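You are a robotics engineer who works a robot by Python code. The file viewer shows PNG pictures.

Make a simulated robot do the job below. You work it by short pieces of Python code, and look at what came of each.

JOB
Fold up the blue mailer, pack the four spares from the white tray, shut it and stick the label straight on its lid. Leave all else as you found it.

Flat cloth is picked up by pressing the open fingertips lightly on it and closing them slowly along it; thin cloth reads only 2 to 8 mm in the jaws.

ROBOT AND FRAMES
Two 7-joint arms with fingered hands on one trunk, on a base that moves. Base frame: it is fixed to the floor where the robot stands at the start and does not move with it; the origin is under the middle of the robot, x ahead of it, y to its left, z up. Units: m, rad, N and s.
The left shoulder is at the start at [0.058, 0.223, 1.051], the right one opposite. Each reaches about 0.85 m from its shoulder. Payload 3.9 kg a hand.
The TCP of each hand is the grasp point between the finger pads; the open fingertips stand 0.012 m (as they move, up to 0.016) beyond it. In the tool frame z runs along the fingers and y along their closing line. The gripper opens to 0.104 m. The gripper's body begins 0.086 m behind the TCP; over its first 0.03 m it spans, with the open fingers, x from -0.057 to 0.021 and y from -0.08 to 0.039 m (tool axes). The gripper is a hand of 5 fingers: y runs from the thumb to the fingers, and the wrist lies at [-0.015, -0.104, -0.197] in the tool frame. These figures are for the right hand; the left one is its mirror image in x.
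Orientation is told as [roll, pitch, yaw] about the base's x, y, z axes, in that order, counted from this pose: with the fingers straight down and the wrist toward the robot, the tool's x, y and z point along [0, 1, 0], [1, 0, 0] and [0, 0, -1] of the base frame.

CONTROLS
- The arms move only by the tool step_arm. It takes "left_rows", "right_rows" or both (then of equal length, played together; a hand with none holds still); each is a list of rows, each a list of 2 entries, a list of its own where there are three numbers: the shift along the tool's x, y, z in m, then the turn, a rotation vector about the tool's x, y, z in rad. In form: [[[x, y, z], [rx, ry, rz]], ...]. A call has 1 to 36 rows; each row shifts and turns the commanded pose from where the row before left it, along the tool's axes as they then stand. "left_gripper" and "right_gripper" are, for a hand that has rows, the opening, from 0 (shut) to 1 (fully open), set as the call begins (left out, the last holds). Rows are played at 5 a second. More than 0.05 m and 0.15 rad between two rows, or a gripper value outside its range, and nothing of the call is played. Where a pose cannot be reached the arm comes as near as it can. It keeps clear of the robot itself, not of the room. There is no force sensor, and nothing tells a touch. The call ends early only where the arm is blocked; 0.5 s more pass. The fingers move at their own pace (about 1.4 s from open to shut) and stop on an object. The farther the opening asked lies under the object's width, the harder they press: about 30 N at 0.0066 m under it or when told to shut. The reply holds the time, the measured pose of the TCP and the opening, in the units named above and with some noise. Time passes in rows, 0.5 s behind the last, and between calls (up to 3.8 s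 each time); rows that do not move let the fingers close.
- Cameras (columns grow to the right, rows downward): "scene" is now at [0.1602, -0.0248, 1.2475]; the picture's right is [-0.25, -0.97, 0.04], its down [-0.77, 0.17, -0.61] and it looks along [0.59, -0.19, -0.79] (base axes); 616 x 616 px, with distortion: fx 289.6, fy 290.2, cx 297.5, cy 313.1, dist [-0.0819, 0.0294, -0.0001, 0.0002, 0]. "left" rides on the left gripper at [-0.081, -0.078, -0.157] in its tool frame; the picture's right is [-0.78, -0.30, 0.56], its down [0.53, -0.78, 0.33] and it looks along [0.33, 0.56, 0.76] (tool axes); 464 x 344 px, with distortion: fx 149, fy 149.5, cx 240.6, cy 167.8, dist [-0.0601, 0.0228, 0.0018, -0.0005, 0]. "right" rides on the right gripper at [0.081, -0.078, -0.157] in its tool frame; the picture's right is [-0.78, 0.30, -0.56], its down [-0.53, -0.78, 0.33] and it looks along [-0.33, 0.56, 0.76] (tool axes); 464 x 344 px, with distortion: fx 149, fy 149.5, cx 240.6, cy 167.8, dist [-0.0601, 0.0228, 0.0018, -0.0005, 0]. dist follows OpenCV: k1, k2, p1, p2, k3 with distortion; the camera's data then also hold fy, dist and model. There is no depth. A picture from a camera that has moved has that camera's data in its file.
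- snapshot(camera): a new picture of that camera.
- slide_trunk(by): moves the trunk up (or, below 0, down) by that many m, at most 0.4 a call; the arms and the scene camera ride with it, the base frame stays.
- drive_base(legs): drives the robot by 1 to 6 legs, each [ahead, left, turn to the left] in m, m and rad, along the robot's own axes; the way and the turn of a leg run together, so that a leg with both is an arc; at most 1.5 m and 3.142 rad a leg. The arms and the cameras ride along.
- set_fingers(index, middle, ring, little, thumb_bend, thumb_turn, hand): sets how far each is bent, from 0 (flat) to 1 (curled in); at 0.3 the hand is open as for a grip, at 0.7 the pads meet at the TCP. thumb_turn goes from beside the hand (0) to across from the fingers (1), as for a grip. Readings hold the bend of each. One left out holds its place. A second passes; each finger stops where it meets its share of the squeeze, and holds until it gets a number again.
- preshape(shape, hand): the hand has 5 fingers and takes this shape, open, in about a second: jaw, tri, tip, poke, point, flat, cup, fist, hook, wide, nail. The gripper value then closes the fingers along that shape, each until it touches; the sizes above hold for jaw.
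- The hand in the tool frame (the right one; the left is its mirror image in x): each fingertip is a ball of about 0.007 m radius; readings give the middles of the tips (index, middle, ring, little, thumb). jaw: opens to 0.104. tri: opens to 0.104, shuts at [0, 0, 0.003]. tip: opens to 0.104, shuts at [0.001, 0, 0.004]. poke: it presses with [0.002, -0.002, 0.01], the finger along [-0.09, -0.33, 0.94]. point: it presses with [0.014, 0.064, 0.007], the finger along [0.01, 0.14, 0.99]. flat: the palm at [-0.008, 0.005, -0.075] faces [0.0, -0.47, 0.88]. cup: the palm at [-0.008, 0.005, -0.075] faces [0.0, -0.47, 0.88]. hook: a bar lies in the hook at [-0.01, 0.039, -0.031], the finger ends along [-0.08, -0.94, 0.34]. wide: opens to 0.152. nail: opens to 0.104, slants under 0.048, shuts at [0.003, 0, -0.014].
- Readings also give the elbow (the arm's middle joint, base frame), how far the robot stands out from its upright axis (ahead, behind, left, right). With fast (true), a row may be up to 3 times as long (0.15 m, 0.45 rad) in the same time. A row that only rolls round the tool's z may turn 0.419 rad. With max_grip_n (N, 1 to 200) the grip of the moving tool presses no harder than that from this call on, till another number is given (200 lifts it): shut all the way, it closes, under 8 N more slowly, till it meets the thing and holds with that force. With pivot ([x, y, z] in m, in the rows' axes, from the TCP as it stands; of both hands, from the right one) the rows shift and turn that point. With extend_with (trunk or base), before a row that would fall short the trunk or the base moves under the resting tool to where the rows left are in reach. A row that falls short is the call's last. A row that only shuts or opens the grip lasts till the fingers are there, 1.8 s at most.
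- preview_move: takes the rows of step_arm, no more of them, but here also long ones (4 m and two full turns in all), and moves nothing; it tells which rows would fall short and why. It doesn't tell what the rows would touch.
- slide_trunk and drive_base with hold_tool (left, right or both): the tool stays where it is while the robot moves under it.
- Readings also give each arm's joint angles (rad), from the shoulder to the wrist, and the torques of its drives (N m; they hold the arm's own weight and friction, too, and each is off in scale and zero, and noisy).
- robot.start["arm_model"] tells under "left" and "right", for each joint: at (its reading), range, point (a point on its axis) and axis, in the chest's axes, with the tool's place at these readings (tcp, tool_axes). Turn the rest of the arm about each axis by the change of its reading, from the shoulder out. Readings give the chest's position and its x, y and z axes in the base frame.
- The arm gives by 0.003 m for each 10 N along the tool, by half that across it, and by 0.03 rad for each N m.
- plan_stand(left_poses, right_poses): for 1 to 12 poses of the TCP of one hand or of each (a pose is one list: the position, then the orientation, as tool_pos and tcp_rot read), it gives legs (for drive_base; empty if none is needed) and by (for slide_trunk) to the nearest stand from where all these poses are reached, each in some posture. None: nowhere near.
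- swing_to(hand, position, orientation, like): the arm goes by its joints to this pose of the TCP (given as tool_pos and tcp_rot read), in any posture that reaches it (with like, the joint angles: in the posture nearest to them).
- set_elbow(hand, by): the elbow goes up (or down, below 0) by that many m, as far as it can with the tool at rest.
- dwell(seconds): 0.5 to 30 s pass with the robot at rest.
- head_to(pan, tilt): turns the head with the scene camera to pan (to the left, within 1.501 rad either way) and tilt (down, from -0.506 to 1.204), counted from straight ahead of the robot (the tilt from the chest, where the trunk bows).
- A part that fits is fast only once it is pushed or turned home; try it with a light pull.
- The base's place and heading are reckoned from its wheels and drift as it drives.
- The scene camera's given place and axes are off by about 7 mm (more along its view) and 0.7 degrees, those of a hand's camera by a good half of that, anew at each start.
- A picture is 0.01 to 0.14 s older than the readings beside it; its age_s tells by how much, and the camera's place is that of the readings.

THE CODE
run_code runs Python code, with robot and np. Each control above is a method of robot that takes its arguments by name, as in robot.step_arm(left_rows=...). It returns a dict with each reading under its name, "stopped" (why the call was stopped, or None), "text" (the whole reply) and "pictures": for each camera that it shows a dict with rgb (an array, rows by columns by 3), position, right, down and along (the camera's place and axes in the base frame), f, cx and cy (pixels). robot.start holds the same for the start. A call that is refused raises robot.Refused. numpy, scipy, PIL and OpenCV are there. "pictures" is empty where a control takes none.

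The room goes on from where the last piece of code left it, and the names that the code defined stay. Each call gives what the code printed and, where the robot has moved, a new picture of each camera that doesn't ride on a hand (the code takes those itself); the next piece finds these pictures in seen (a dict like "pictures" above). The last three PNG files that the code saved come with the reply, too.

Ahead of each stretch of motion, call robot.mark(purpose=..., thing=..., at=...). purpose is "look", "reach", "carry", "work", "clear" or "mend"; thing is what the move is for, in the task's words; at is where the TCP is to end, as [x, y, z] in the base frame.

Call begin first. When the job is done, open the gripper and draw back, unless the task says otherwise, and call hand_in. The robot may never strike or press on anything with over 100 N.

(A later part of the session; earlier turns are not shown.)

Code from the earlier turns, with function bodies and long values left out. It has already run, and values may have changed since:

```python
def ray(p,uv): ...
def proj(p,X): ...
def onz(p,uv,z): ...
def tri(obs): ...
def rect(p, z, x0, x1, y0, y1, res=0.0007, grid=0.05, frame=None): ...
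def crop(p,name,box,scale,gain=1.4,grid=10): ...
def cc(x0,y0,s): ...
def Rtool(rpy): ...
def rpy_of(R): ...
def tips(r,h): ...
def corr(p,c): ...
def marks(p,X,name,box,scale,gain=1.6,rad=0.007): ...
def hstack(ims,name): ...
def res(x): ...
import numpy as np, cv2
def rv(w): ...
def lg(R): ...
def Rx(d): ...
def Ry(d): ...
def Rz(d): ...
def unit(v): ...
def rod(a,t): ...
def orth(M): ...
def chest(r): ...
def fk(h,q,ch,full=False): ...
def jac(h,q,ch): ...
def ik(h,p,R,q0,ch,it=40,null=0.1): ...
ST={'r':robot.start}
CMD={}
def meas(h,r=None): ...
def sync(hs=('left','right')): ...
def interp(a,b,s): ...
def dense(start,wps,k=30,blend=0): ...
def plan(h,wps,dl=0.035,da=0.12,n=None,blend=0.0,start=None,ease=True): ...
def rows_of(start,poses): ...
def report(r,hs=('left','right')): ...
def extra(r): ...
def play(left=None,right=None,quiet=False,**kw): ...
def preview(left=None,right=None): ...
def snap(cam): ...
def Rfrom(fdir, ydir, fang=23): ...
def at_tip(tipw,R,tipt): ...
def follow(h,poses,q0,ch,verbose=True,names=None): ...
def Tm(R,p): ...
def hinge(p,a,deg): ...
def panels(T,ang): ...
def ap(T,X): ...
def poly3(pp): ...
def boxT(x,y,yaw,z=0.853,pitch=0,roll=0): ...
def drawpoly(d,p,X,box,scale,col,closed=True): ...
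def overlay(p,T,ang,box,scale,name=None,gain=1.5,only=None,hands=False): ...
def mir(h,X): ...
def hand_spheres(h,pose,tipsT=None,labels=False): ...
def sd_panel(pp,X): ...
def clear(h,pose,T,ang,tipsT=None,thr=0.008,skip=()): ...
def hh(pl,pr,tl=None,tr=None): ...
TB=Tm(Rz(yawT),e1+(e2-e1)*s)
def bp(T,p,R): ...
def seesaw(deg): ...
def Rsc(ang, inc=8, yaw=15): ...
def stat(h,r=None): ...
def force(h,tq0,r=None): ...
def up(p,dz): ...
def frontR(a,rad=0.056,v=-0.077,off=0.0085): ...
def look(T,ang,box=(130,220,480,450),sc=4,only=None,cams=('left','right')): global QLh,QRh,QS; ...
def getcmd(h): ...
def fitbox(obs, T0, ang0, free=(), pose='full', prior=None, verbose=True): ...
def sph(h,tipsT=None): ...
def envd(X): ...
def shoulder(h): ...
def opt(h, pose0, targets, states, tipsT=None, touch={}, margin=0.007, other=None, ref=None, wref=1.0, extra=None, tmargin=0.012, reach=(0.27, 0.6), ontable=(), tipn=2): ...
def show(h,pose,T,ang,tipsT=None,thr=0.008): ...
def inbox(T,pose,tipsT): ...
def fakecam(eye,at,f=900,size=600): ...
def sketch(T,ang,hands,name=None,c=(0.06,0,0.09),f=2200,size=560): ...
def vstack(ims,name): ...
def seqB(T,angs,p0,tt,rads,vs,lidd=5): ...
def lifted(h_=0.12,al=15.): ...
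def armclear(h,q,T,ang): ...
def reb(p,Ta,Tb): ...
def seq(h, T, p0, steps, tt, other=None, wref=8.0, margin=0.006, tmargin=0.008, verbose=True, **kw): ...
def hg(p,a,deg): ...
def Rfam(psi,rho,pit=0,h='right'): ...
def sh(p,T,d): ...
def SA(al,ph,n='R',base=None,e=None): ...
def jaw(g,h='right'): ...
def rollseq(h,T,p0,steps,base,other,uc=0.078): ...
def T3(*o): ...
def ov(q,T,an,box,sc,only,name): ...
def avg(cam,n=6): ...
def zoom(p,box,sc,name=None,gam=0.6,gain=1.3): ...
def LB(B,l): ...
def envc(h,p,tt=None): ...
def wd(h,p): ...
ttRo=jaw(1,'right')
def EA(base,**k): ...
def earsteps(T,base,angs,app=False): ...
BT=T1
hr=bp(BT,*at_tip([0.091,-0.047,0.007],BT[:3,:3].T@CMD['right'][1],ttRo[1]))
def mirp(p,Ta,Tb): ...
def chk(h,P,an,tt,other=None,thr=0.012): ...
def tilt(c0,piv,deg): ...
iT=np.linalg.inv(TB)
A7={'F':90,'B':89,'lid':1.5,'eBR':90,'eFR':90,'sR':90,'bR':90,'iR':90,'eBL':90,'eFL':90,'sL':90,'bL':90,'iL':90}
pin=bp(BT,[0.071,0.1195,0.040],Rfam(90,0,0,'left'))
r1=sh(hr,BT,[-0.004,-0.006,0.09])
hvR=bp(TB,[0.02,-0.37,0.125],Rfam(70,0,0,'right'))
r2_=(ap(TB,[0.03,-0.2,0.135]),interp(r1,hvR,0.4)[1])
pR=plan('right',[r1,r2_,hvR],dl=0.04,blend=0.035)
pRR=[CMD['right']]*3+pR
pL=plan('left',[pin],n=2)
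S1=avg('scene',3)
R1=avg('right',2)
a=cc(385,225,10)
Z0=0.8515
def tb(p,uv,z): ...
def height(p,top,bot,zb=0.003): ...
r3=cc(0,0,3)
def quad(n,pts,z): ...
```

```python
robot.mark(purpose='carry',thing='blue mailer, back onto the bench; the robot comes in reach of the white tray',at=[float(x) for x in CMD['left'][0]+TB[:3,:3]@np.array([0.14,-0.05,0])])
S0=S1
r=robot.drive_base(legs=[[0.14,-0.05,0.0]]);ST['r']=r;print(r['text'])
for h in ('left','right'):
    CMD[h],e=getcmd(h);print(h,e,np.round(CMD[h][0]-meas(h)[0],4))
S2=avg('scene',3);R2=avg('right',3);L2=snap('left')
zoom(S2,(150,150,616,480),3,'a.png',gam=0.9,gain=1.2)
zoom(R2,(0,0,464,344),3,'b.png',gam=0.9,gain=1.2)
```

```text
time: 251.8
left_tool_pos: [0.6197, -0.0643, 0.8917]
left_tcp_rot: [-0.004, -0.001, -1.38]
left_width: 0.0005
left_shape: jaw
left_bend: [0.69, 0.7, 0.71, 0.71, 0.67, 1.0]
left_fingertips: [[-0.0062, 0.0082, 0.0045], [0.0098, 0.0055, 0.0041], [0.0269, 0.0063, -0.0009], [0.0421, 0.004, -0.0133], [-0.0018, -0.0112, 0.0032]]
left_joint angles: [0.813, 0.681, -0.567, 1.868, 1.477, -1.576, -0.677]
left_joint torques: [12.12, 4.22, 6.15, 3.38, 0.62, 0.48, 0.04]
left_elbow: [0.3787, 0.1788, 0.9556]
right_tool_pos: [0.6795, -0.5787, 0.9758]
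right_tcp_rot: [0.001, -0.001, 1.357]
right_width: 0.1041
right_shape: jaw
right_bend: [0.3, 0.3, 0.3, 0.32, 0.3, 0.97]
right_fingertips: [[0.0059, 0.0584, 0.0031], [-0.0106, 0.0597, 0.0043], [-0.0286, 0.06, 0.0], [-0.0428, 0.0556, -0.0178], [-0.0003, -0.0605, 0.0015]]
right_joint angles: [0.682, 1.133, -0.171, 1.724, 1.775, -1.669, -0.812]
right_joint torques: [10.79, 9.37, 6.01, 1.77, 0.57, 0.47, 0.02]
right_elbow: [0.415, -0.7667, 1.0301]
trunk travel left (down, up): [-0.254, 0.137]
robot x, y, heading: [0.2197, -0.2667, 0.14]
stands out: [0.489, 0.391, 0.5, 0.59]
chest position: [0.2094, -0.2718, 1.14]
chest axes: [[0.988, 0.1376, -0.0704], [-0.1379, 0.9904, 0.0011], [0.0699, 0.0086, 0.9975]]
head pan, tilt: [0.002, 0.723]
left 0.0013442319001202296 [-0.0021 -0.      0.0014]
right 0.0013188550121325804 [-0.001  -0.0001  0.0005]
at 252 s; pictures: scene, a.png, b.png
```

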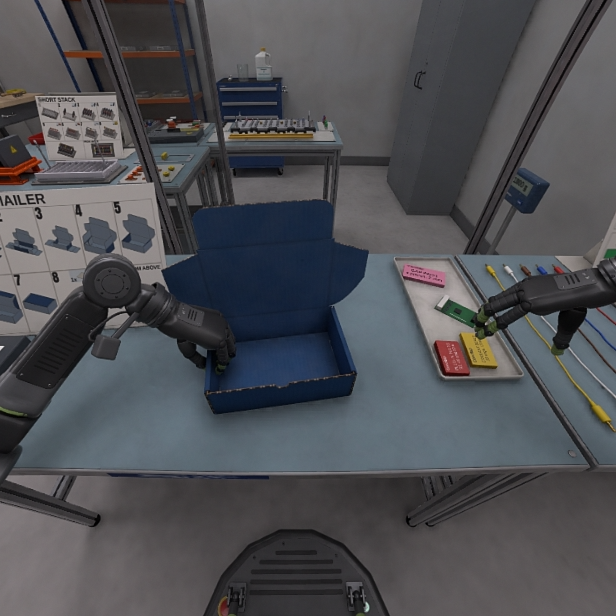

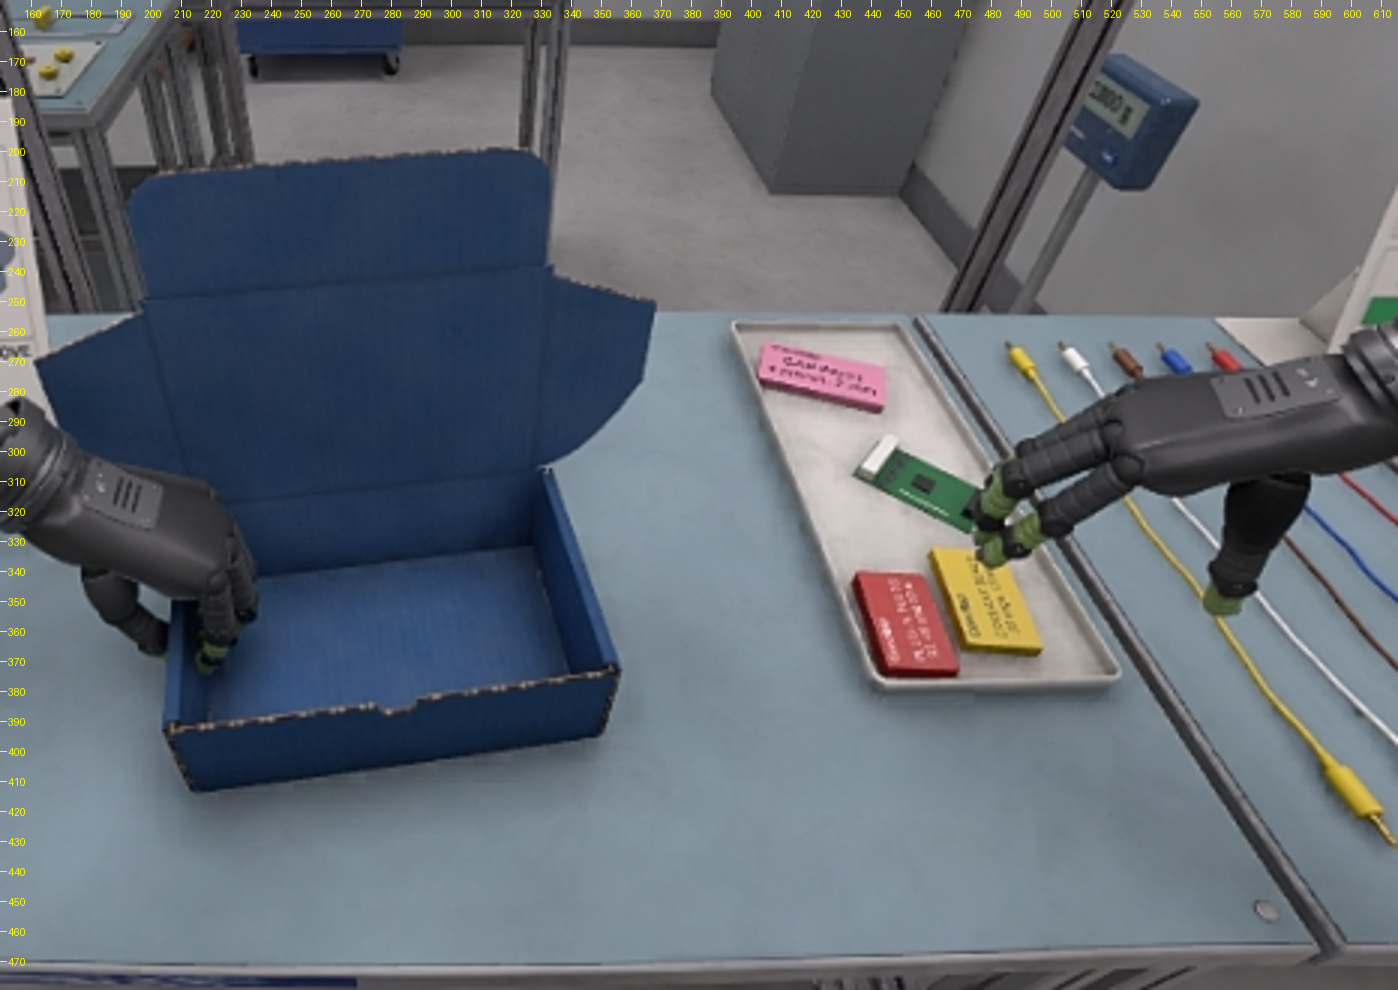

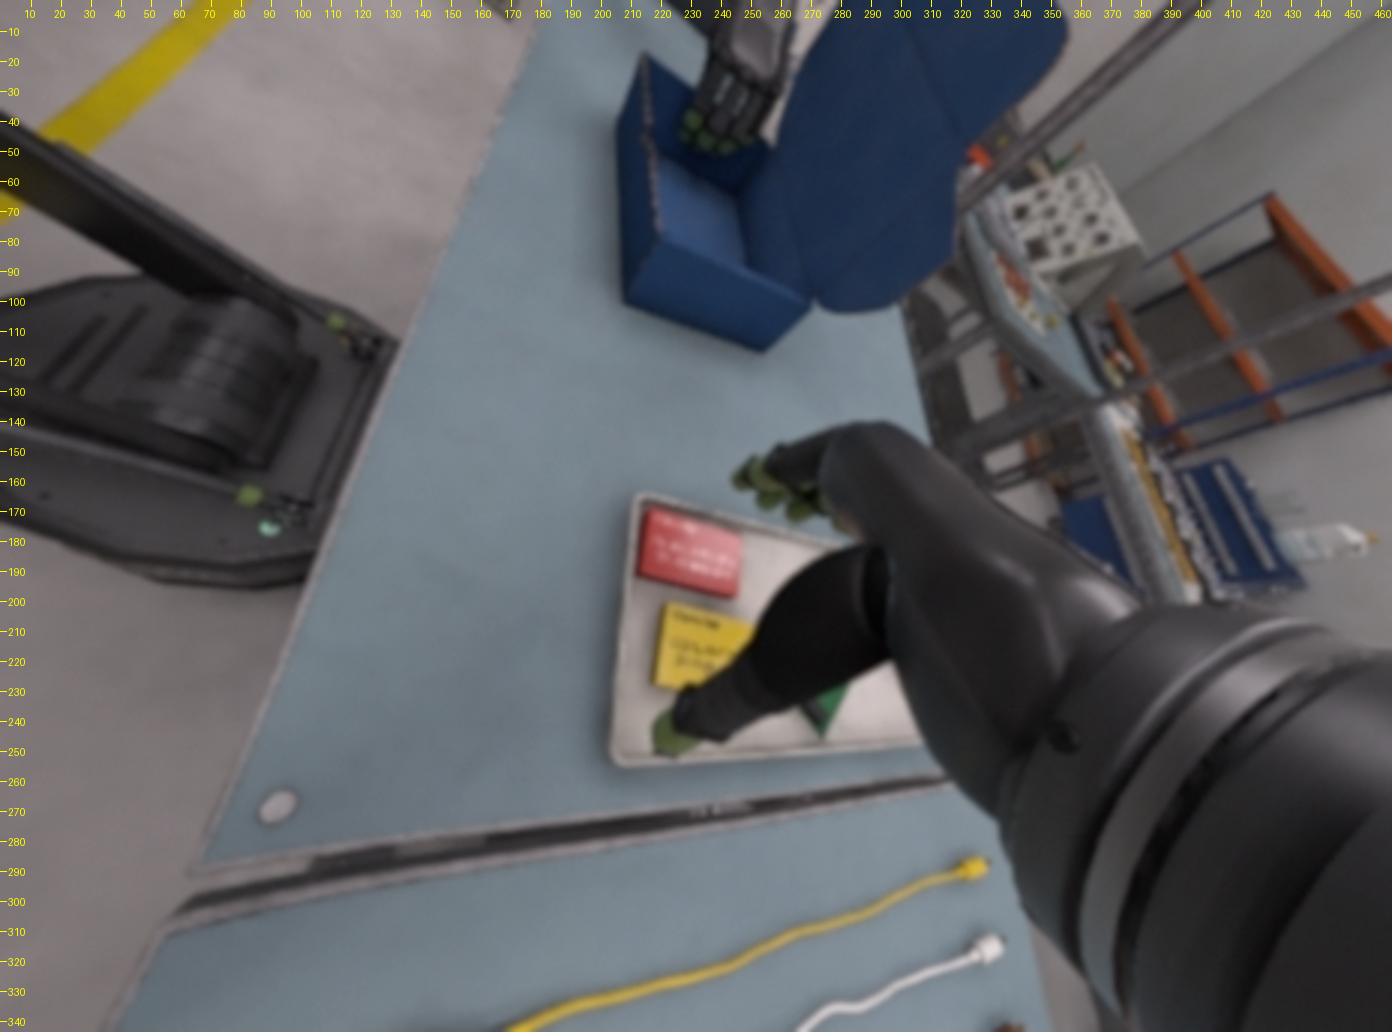

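```python
zoom(S2,(420,285,530,390),12,'a.png',gam=0.9,gain=1.2)
zoom(R2,(195,155,295,265),11,'b.png',gam=0.9,gain=1.3)
s3=cc(150,150,3)
obs=[(S2,'F',(0,0.1215),s3(194,791)),(S2,'F',(0,-0.1215),s3(600,736)),(S2,'F',(-0.0735,0.1215),s3(170,730)),(S2,'F',(-0.0735,-0.1215),s3(615,671)),(S2,'dR',(0.356,-0.1765),s3(656,301)),(S2,'dL',(0.356,0.1765),s3(34,363)),(S2,'lid',(0.39,-0.1135),s3(553,265)),(S2,'B',(0.236,-0.1215),s3(551,468))]
T1,a1=fitbox(obs,boxT(0.585,-0.19,15.5,0.8533),A7,free=('lid',),pose='plane')
print(np.round(ap(iT,T1[:3,3]),3))
overlay(S2,T1,a1,(150,180,400,430),4,'c.png')
for uv in ((0,962),(700,953),(1300,945)): print(tb(S2,s3(*uv),0).round(4))
```

```text
pos [ 0.5819 -0.1988  0.8533] rpy [ 0.   0.  16.5] {'lid': np.float64(-1.7)} res [ 1.   0.4 -0.6 -0.  -0.7 -0.2  0.2 -0.4 -0.7  2.   1.1  0.2  0.6 -0.9 -0.9  0.5]
[ 0.115 -0.032  0.002]
[ 0.0022  0.1754 -0.    ]
[ 0.0077 -0.1898 -0.    ]
[ 0.0036 -0.5151 -0.    ]
at 252 s; pictures: a.png, b.png, c.png
```

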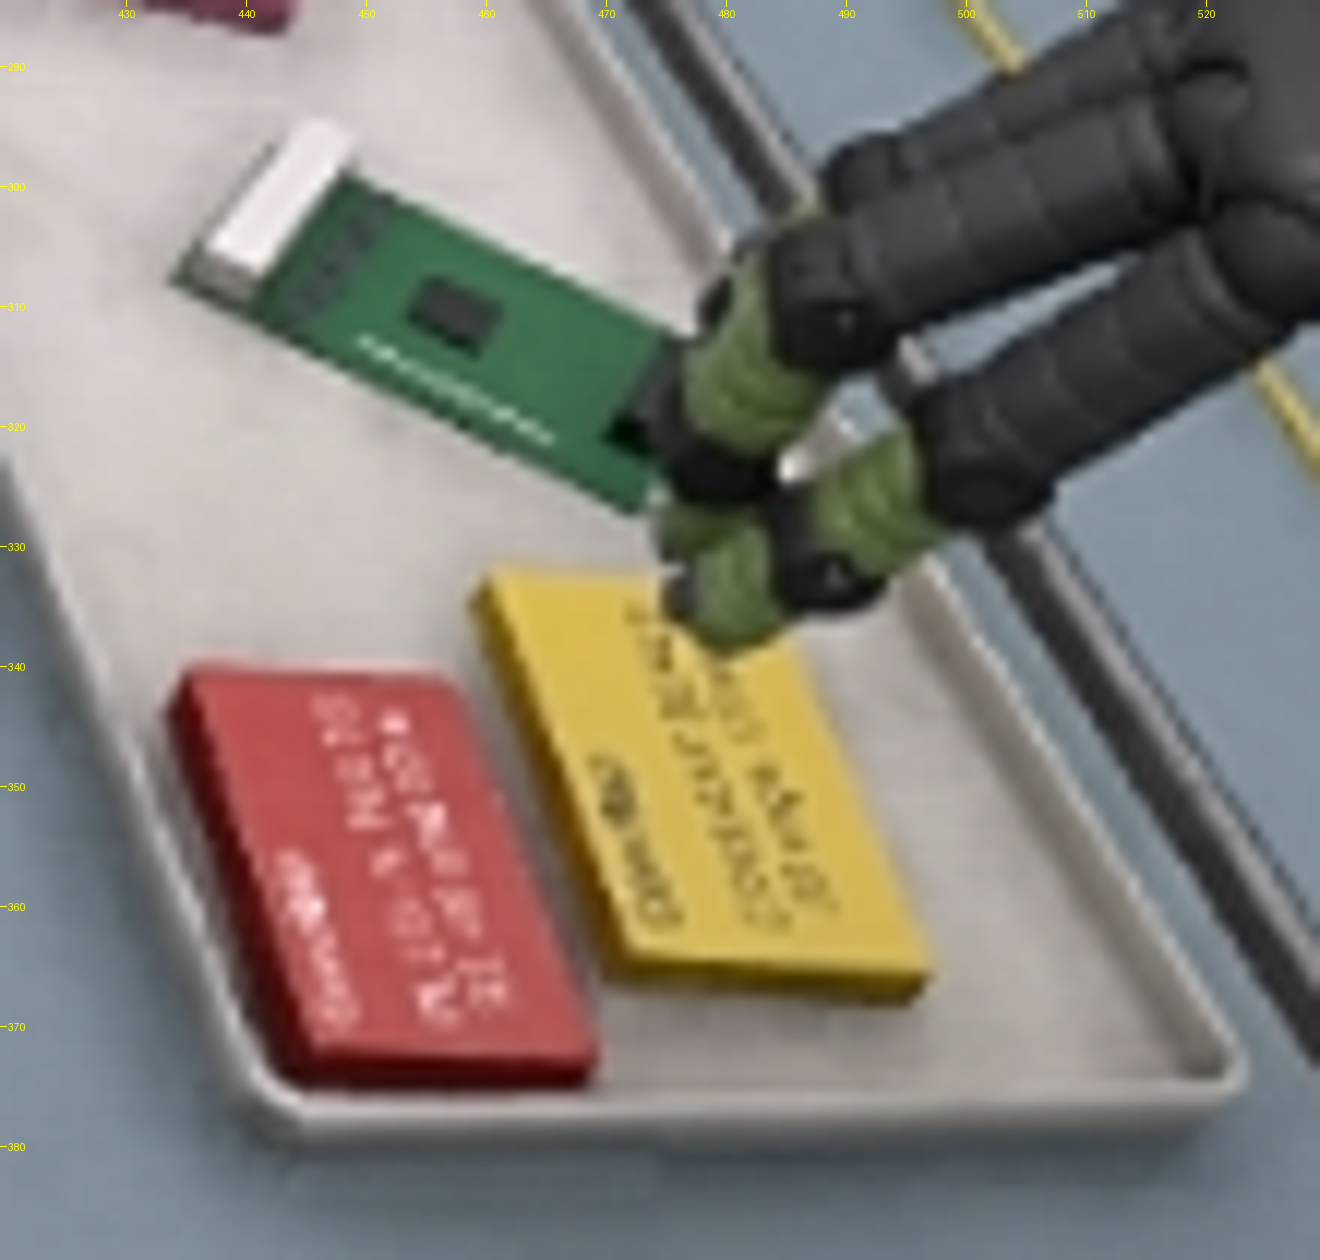

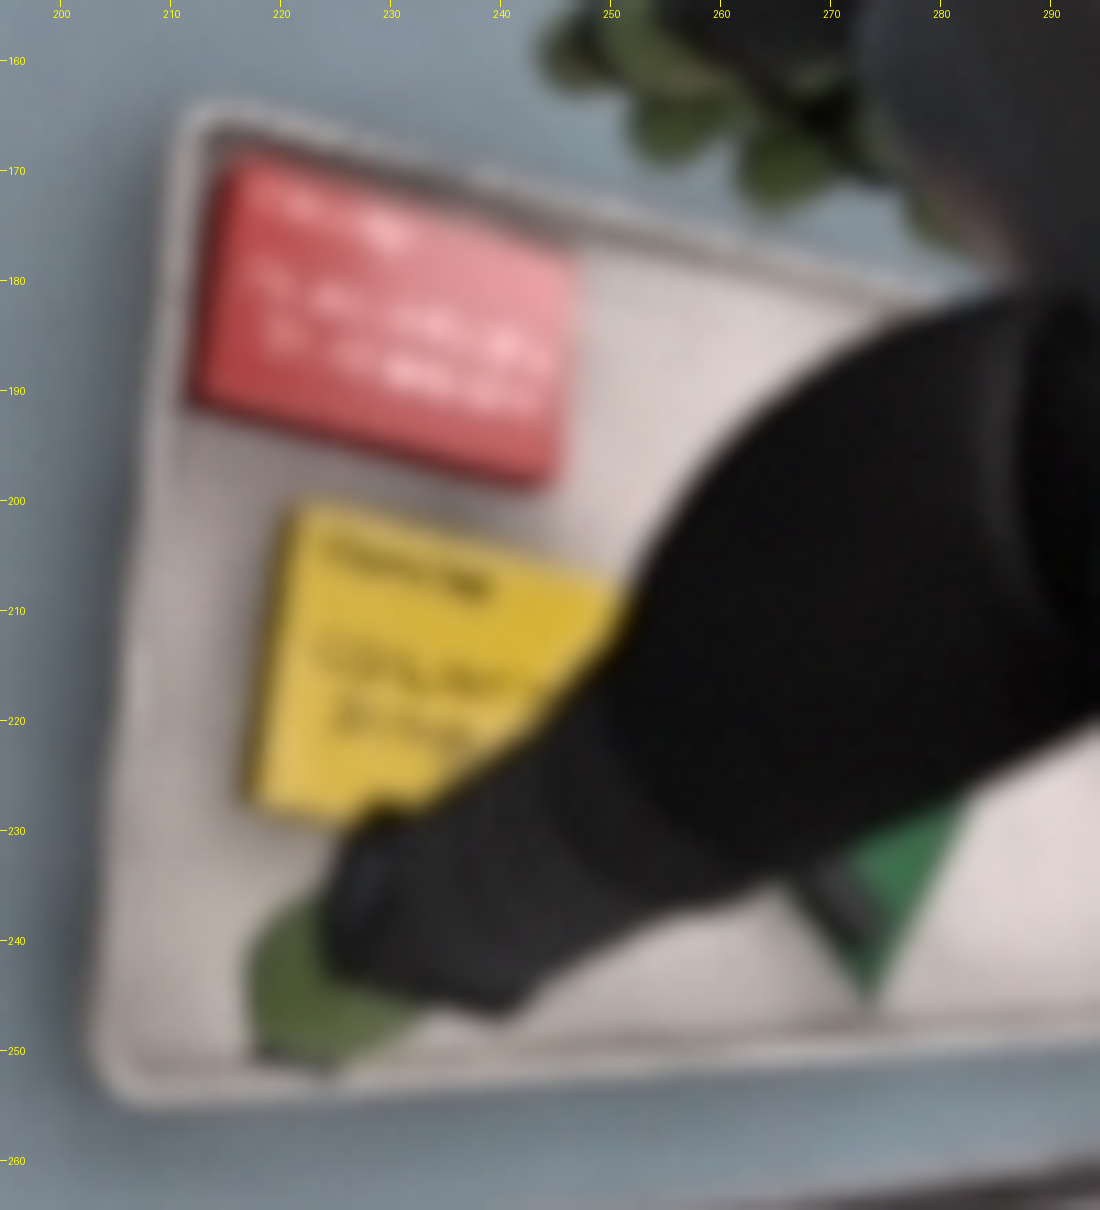

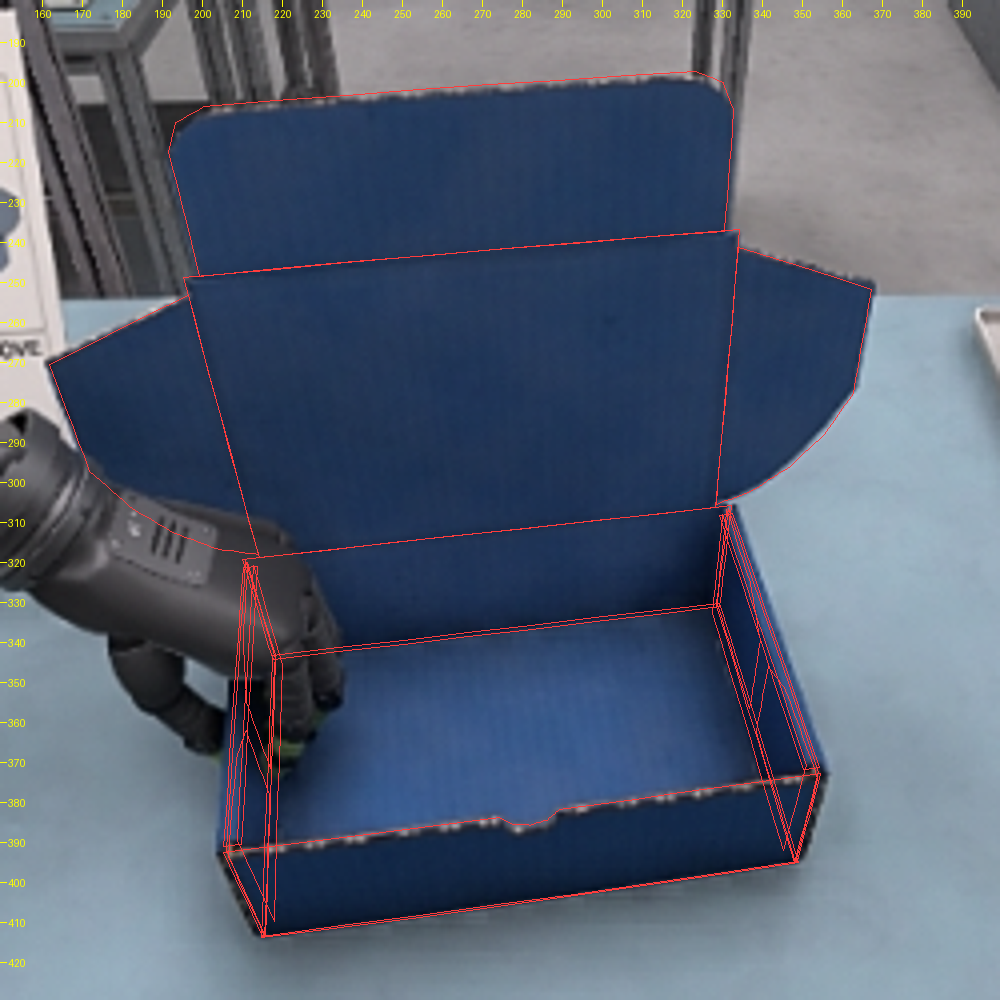

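```python
a=cc(420,285,12);b_=cc(195,155,11)
def T3b(*o):
    X,e=tri(list(o));return np.round(ap(iT,X),4),np.round(np.abs(e).max(),1)
for n,s,r_ in (('red FL',(190,663),(582,250)),('red FR',(452,675),(560,485)),('red NR',(600,1052),(200,400)),('red NL',(320,1045),(228,152)),('yel NL',(635,955),(300,500)),('yel NR',(935,968),(252,805)),('tray NR',(1236,1078),(112,1080)),('tray NL',(275,1092),(198,115))):
    print(n,T3b((S2,a(*s)),(R2,b_(*r_))))
print('h red',height(S2,a(190,663),a(168,712),0.002),'yellow',height(S2,a(935,968),a(915,1005),0.002),height(S2,a(492,565),a(472,600),0.002),'rim',height(S2,a(1240,1080),a(1205,1130),0.0))
for z in (0.008,0.012):
    print(z,'left rim',[tb(S2,a(*q),z).round(4)[:2] for q in ((20,520),(120,750),(235,1030))],[tb(R2,b_(*q),z).round(4)[:2] for q in ((330,130),(600,212),(880,285))])
    print(z,'front rim',[tb(S2,a(*q),z).round(4)[:2] for q in ((400,1108),(1100,1098))],[tb(R2,b_(*q),z).round(4)[:2] for q in ((165,350),(115,900))])
```

```text
red FL (array([ 0.2467, -0.3455,  0.0206]), np.float64(0.1))
red FR (array([ 0.2455, -0.3946,  0.0162]), np.float64(0.7))
red NR (array([ 0.1674, -0.3895,  0.0158]), np.float64(0.9))
red NL (array([ 0.1679, -0.3419,  0.0182]), np.float64(1.1))
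yel NL (array([ 0.1882, -0.4046,  0.0142]), np.float64(0.4))
yel NR (array([ 0.1844, -0.4565,  0.0128]), np.float64(1.0))
tray NR (array([ 0.1627, -0.4972,  0.0133]), np.float64(0.7))
tray NL (array([ 0.1624, -0.334 ,  0.014 ]), np.float64(0.9))
h red (0.0135, 0.32) yellow (0.009, 0.75) (0.0095, 0.11) rim (0.0125, 0.93)
0.008 left rim [array([ 0.2916, -0.3326]), array([ 0.2378, -0.3342]), array([ 0.18  , -0.3351])] [array([ 0.1919, -0.3273]), array([ 0.2608, -0.3295]), array([ 0.3491, -0.329 ])]
0.008 front rim [array([ 0.1647, -0.3574]), array([ 0.164 , -0.4767])] [array([ 0.161 , -0.3797]), array([ 0.1613, -0.472 ])]
0.012 left rim [array([ 0.288 , -0.3303]), array([ 0.2347, -0.3319]), array([ 0.1774, -0.3327])] [array([ 0.1899, -0.3294]), array([ 0.2578, -0.3315]), array([ 0.3449, -0.331 ])]
0.012 front rim [array([ 0.1622, -0.3548]), array([ 0.1615, -0.4731])] [array([ 0.1595, -0.381 ]), array([ 0.1598, -0.472 ])]
at 252 s; pictures: none, as the robot has not moved
```

```python
def TBp(u,v,yaw,z=0.0):
    X=ap(TB,[u,v,z]);return boxT(X[0],X[1],7.8+yaw,X[2])
Bt=TBp(0.112,-0.042,0,0.0018)
lq=reb(CMD['left'],T1,Bt)
TY=TBp(0.230,-0.4365,-6.5)
gY=0.57
gy=bp(TY,[0.018,-0.002,0.0135],Rfam(90,0,0,'right'))
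print(inbox(TB,gy,jaw(gY)))
def elbow(h,poses):
    out=[]
    for p in poses:
        pass
    return out
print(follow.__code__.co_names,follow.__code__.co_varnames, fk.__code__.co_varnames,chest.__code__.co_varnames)
q0=np.array(ST['r']['right_joint angles']);ch=chest(ST['r'])
o=fk('right',q0,ch);print(type(o),[np.shape(x) for x in o]);print(np.round(o[2],3) if len(o)>2 else '',ST['r']['right_elbow'])
res=follow('right',plan('right',[up(gy,0.03),gy]),q0,ch)
```

```text
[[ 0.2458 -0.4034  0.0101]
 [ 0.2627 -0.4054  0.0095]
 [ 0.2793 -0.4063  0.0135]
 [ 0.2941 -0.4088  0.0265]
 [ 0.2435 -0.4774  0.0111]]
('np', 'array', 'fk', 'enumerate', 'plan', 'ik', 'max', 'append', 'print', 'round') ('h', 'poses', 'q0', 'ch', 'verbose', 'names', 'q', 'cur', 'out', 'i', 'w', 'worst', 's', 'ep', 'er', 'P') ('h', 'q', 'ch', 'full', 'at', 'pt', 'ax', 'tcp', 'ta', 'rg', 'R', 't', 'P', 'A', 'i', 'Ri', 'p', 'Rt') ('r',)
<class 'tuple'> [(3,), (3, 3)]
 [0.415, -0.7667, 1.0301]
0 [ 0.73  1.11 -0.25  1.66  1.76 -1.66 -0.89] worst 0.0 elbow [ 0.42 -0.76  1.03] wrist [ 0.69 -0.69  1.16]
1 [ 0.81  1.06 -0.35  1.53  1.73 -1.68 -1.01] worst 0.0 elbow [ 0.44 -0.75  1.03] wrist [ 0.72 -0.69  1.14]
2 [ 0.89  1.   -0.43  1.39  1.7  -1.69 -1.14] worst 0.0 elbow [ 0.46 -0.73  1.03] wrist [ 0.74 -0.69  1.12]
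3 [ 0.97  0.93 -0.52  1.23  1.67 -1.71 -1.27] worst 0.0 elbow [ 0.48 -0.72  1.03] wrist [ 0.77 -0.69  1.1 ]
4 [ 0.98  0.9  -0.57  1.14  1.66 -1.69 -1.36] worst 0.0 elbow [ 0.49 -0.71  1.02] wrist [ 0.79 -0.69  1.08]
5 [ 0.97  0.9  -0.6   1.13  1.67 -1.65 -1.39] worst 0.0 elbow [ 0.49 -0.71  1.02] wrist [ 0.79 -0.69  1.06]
at 252 s; pictures: none, as the robot has not moved
```

```python
robot.mark(purpose='reach',thing='yellow spare in the white tray',at=[float(x) for x in gy[0]])
pR=plan('right',[up(gy,0.06),up(gy,0.024)],dl=0.028,blend=0.03)
play(right=pR,left=plan('left',[lq],n=len(pR)),right_gripper=gY)
stat('right');stat('left');print(inbox(TB,meas('right'),np.array(ST['r']['right_fingertips'])))
S3=snap('scene');R3=avg('right',2)
def poly(im_p,T,pts,box,sc,name=None,gain=1.3,extra=()):
    from PIL import ImageDraw
    im=crop(im_p,None,box,sc,gain=gain);d=ImageDraw.Draw(im)
    for P_ in pts:
        uv=np.array([np.array(proj(im_p,ap(T,x))).ravel()[:2] for x in P_]);xy=[((u+0.5-box[0])*sc,(v+0.5-box[1])*sc) for u,v in uv]
        d.line(xy+xy[:1],fill=(0,0,255),width=1)
    for X in extra:
        u,v=np.array(proj(im_p,X)).ravel()[:2];x,y=(u+0.5-box[0])*sc,(v+0.5-box[1])*sc;d.ellipse([x-4,y-4,x+4,y+4],outline=(255,0,255))
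    if name: im.save(name)
    return im
def rc(c,yaw,L,W,z):
    T=boxT(c[0],c[1],yaw,z);return [ap(T,[sx*L/2,sy*W/2,0]) for sx,sy in ((1,1),(1,-1),(-1,-1),(-1,1))]
SP=[rc((0.230,-0.4365),-6.5,0.087,0.051,0.0125),rc((0.2073,-0.368),-3.6,0.079,0.047,0.0168),rc((0.3586,-0.4144),0,0.395,0.166,0.0125)]
poly(R3,TB,SP,(170,120,320,270),7,'a.png',extra=tips(ST['r'],'right'))
overlay(S3,Bt,A7,(150,180,560,430),3,'b.png')
```

```text
left pos [ 0.637  -0.082   0.8924] err mm [ 0.7 -0.2 -0.7] rot err [ 0.003 -0.002 -0.   ] w 0.0003 q [0.895, 0.59, -0.627, 1.74, 1.501, -1.635, -0.819]
right pos [ 0.7697 -0.5846  0.889 ] err mm [ 0.4  1.2 -0. ] rot err [ 0.    -0.    -0.001] w 0.0585 q [0.946, 0.848, -0.419, 1.168, 1.567, -1.773, -1.333]
right err [ 0.4  1.2 -0. ] tips z [0.8781 0.8776 0.8822 0.8941 0.8789] bend [0.47, 0.47, 0.47, 0.47, 0.48, 1.0] tq [14.96, 7.14, 4.94, 3.63, 0.7, 0.09, 0.04]
left err [ 0.7 -0.2 -0.7] tips z [0.8809 0.8813 0.8869 0.8983 0.8822] bend [0.69, 0.7, 0.71, 0.72, 0.67, 1.0] tq [12.78, 3.39, 5.75, 3.01, 0.63, 0.27, -0.05]
[[ 0.2465 -0.4021  0.0336]
 [ 0.2632 -0.4033  0.0331]
 [ 0.2788 -0.4045  0.0377]
 [ 0.2956 -0.4052  0.0496]
 [ 0.2445 -0.4766  0.0344]]
at 254 s; pictures: scene, a.png, b.png
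```

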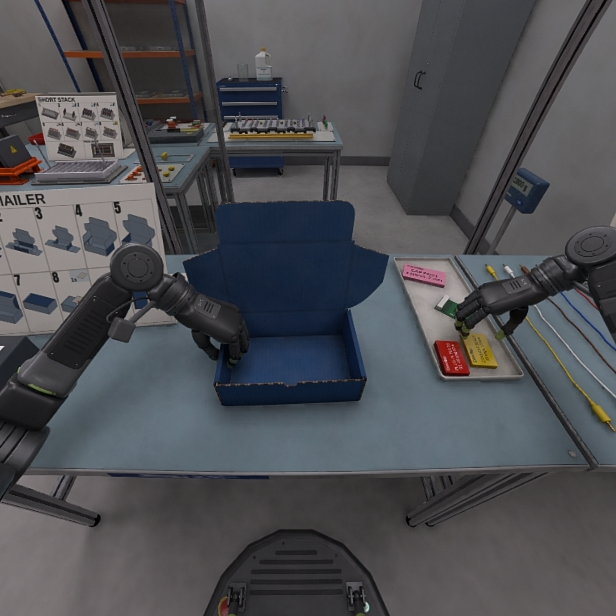

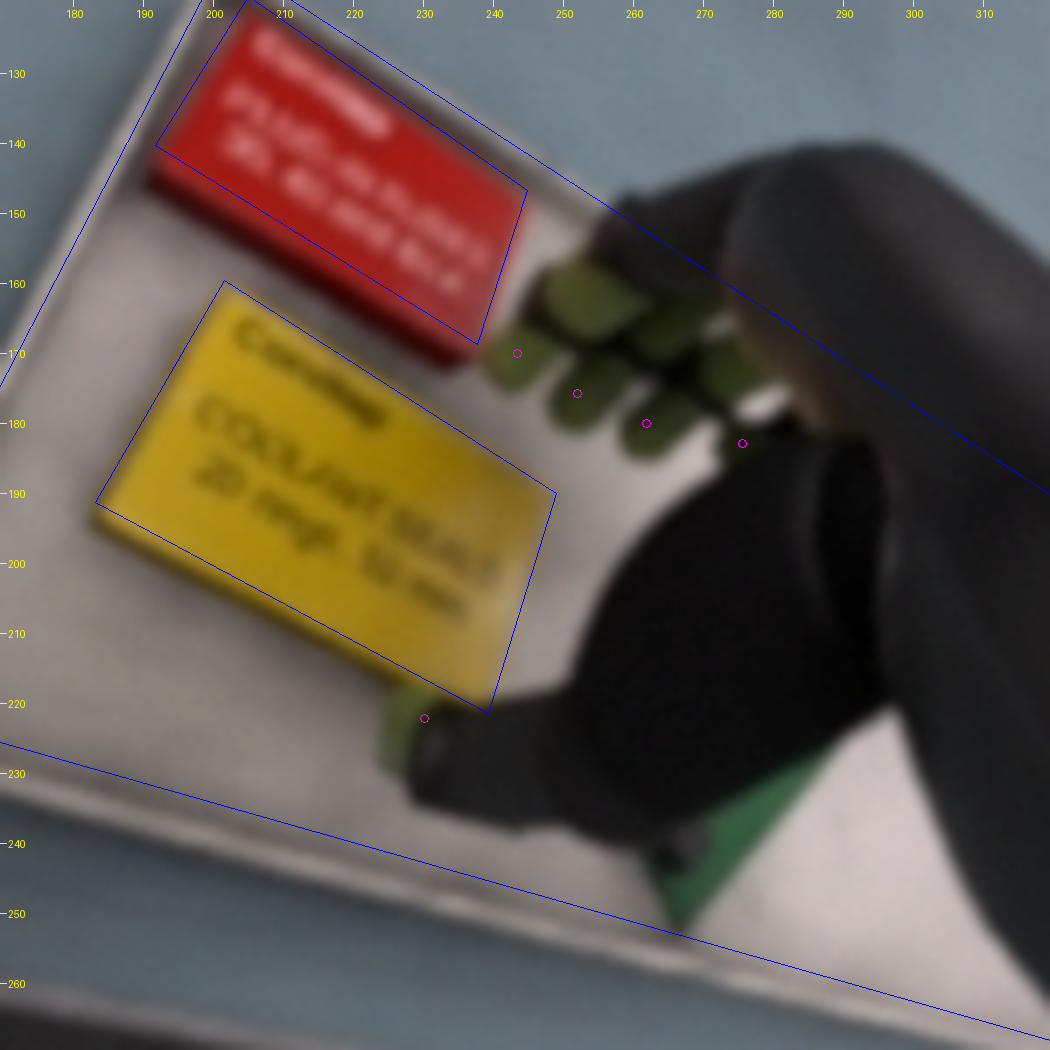

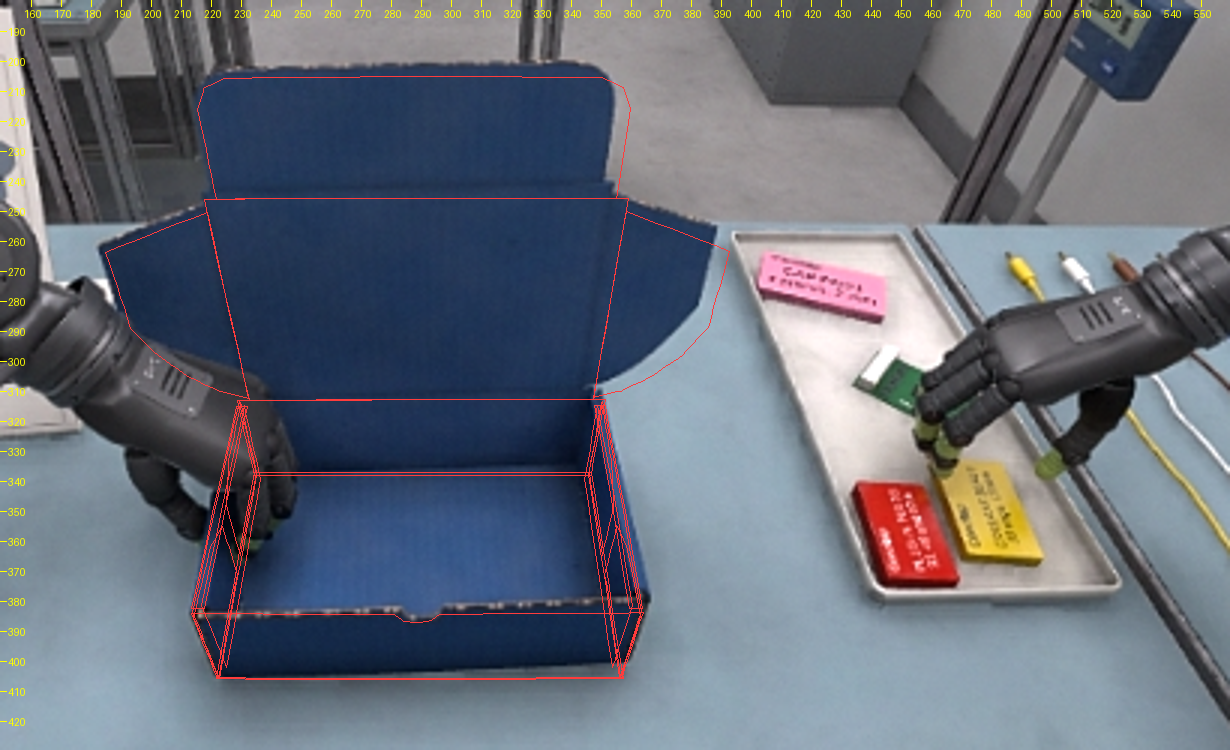

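```python
gy=sh(gy,TB,[-0.001,-0.0028,0.0])
l1=sh(CMD['left'],Bt,[-0.004,0.004,0.075]);waitL=bp(Bt,[0.05,0.27,0.135],Rfam(85,5,10,'left'))
pL=[CMD['left']]+plan('left',[l1,waitL],dl=0.035,blend=0.03)
pR=plan('right',[gy],n=4)
n=len(pL);print(n)
play(left=pL[:4],right=pR,left_gripper=0.45)
stat('right');print(inbox(TB,meas('right'),np.array(ST['r']['right_fingertips'])))
e=meas('right')[0]-CMD['right'][0]
if e[2]<0.0035:
    play(left=pL[4:],right=[gy]*(n-4),right_gripper=0.0,max_grip_n=16)
    stat('right');print(inbox(TB,meas('right'),np.array(ST['r']['right_fingertips'])))
R3=snap('right');S3=snap('scene')
poly(R3,TB,SP,(170,120,320,270),7,'a.png',extra=tips(ST['r'],'right'))
zoom(S3,(420,285,530,390),9,'b.png',gam=0.9,gain=1.2)
```

```text
9
left pos [ 0.6296 -0.0639  0.9648] err mm [ 1.1  1.6 -1.6] rot err [ 0.001  0.001 -0.001] w 0.0381 q [1.009, 0.62, -0.555, 1.768, 1.621, -1.74, -0.71]
right pos [ 0.7673 -0.5875  0.866 ] err mm [-1.4  1.2  1. ] rot err [0.004 0.    0.002] w 0.0584 q [0.904, 0.843, -0.419, 1.147, 1.559, -1.738, -1.377]
right err [-1.4  1.2  1. ] tips z [0.8549 0.8548 0.8594 0.8713 0.8558] bend [0.47, 0.47, 0.47, 0.47, 0.48, 1.0] tq [13.73, 6.32, 4.32, 2.62, 0.44, 0.01, -0.06]
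[[ 0.2443 -0.4056  0.0104]
 [ 0.2603 -0.4058  0.0103]
 [ 0.2759 -0.407   0.0149]
 [ 0.2927 -0.4076  0.0268]
 [ 0.2418 -0.4791  0.0113]]
left pos [0.5944 0.0645 0.9867] err mm [ 0.7 -0.4 -1.6] rot err [ 0.003 -0.001  0.002] w 0.0454 q [0.833, 0.909, -0.274, 1.684, 1.878, -1.763, -0.815]
right pos [ 0.7681 -0.5865  0.8661] err mm [-0.6  2.2  1.1] rot err [0.001 0.    0.001] w 0.045 q [0.906, 0.843, -0.421, 1.147, 1.557, -1.738, -1.375]
right err [-0.6  2.2  1.1] tips z [0.8547 0.8549 0.8595 0.8715 0.8559] bend [0.53, 0.53, 0.54, 0.57, 0.55, 1.0] tq [13.54, 7.72, 4.38, 2.91, 0.29, 0.06, -0.05]
[[ 0.2447 -0.4107  0.0102]
 [ 0.261  -0.4133  0.0104]
 [ 0.2773 -0.4168  0.015 ]
 [ 0.2912 -0.4204  0.027 ]
 [ 0.2417 -0.4715  0.0114]]
at 258 s; pictures: scene, a.png, b.png
```

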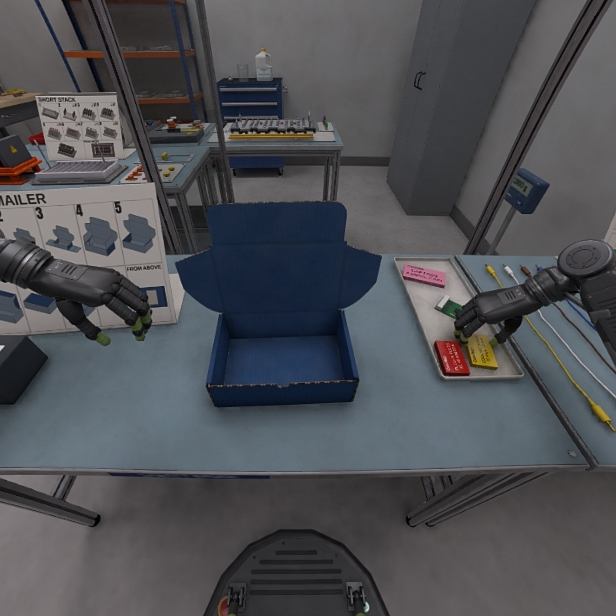

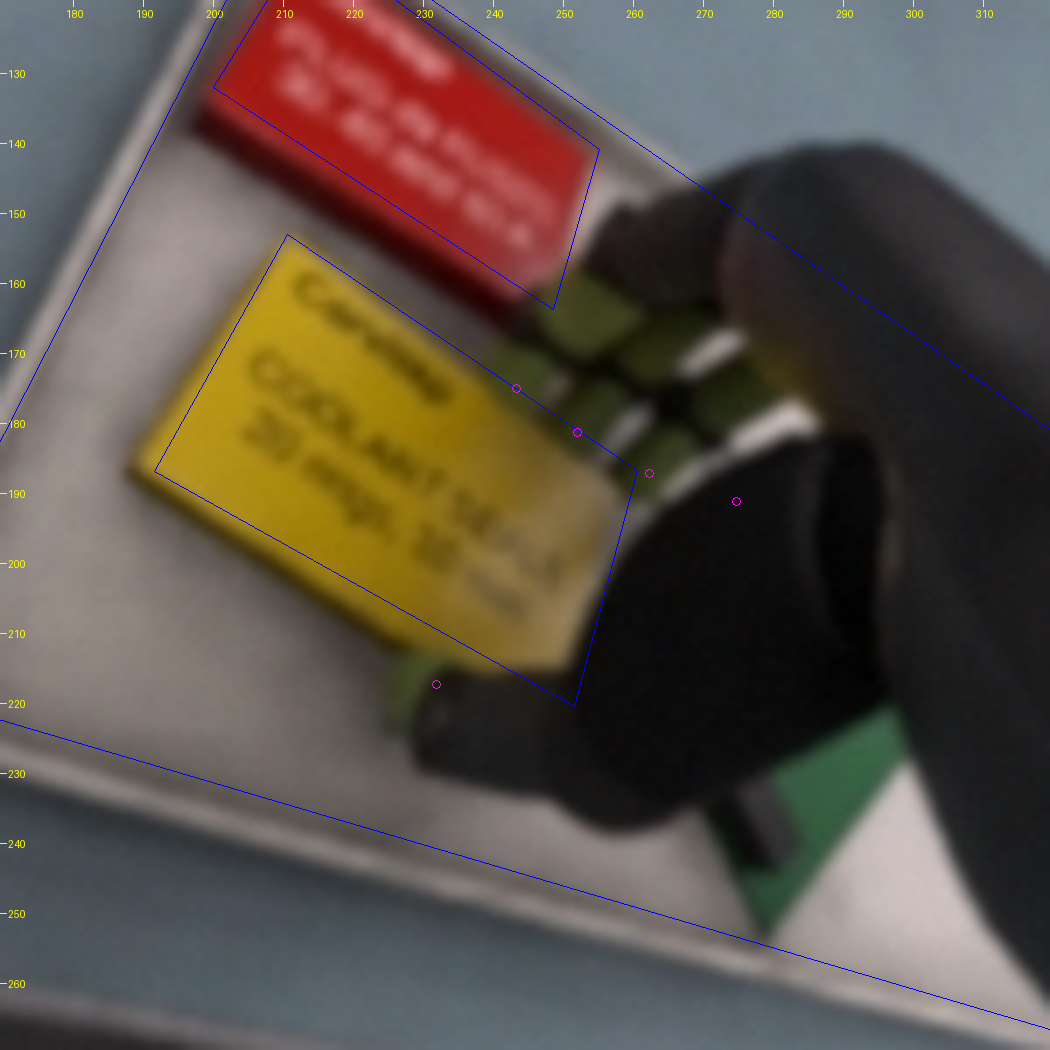

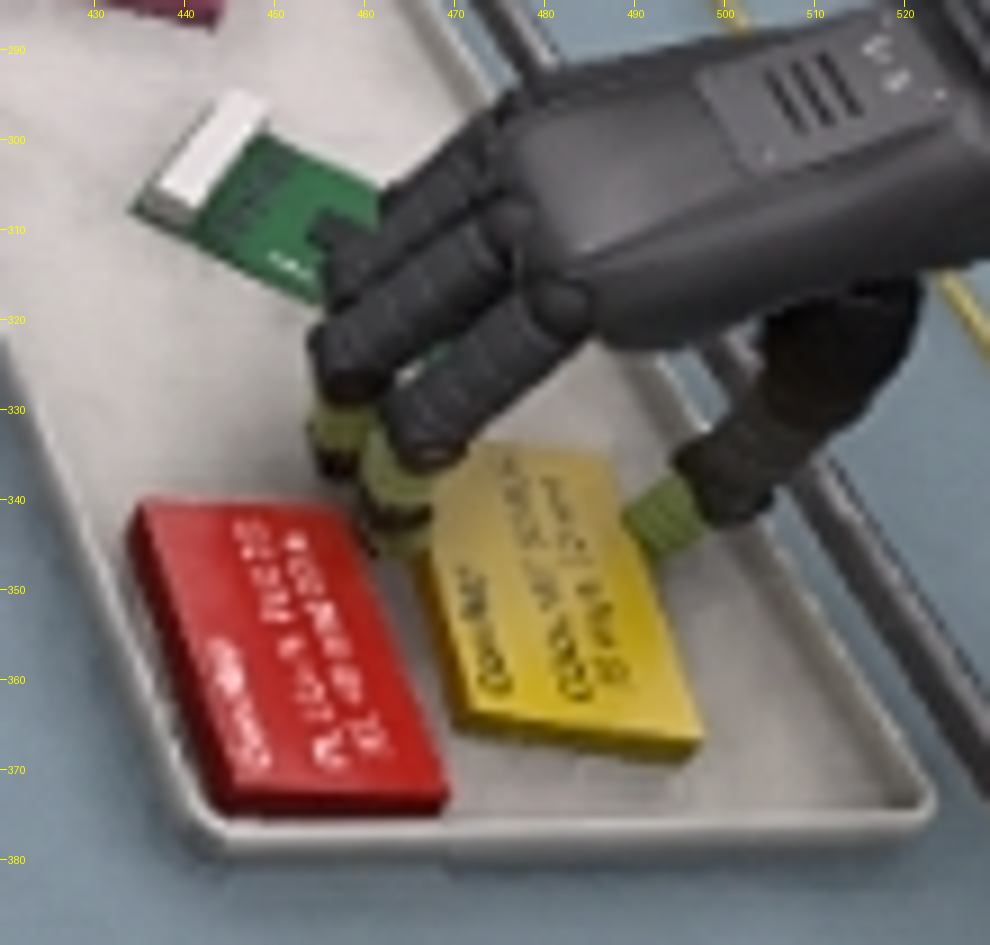

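```python
overlay(S3,Bt,A7,(160,190,400,420),5,'a.png')
```

```text
at 258 s; pictures: a.png
```

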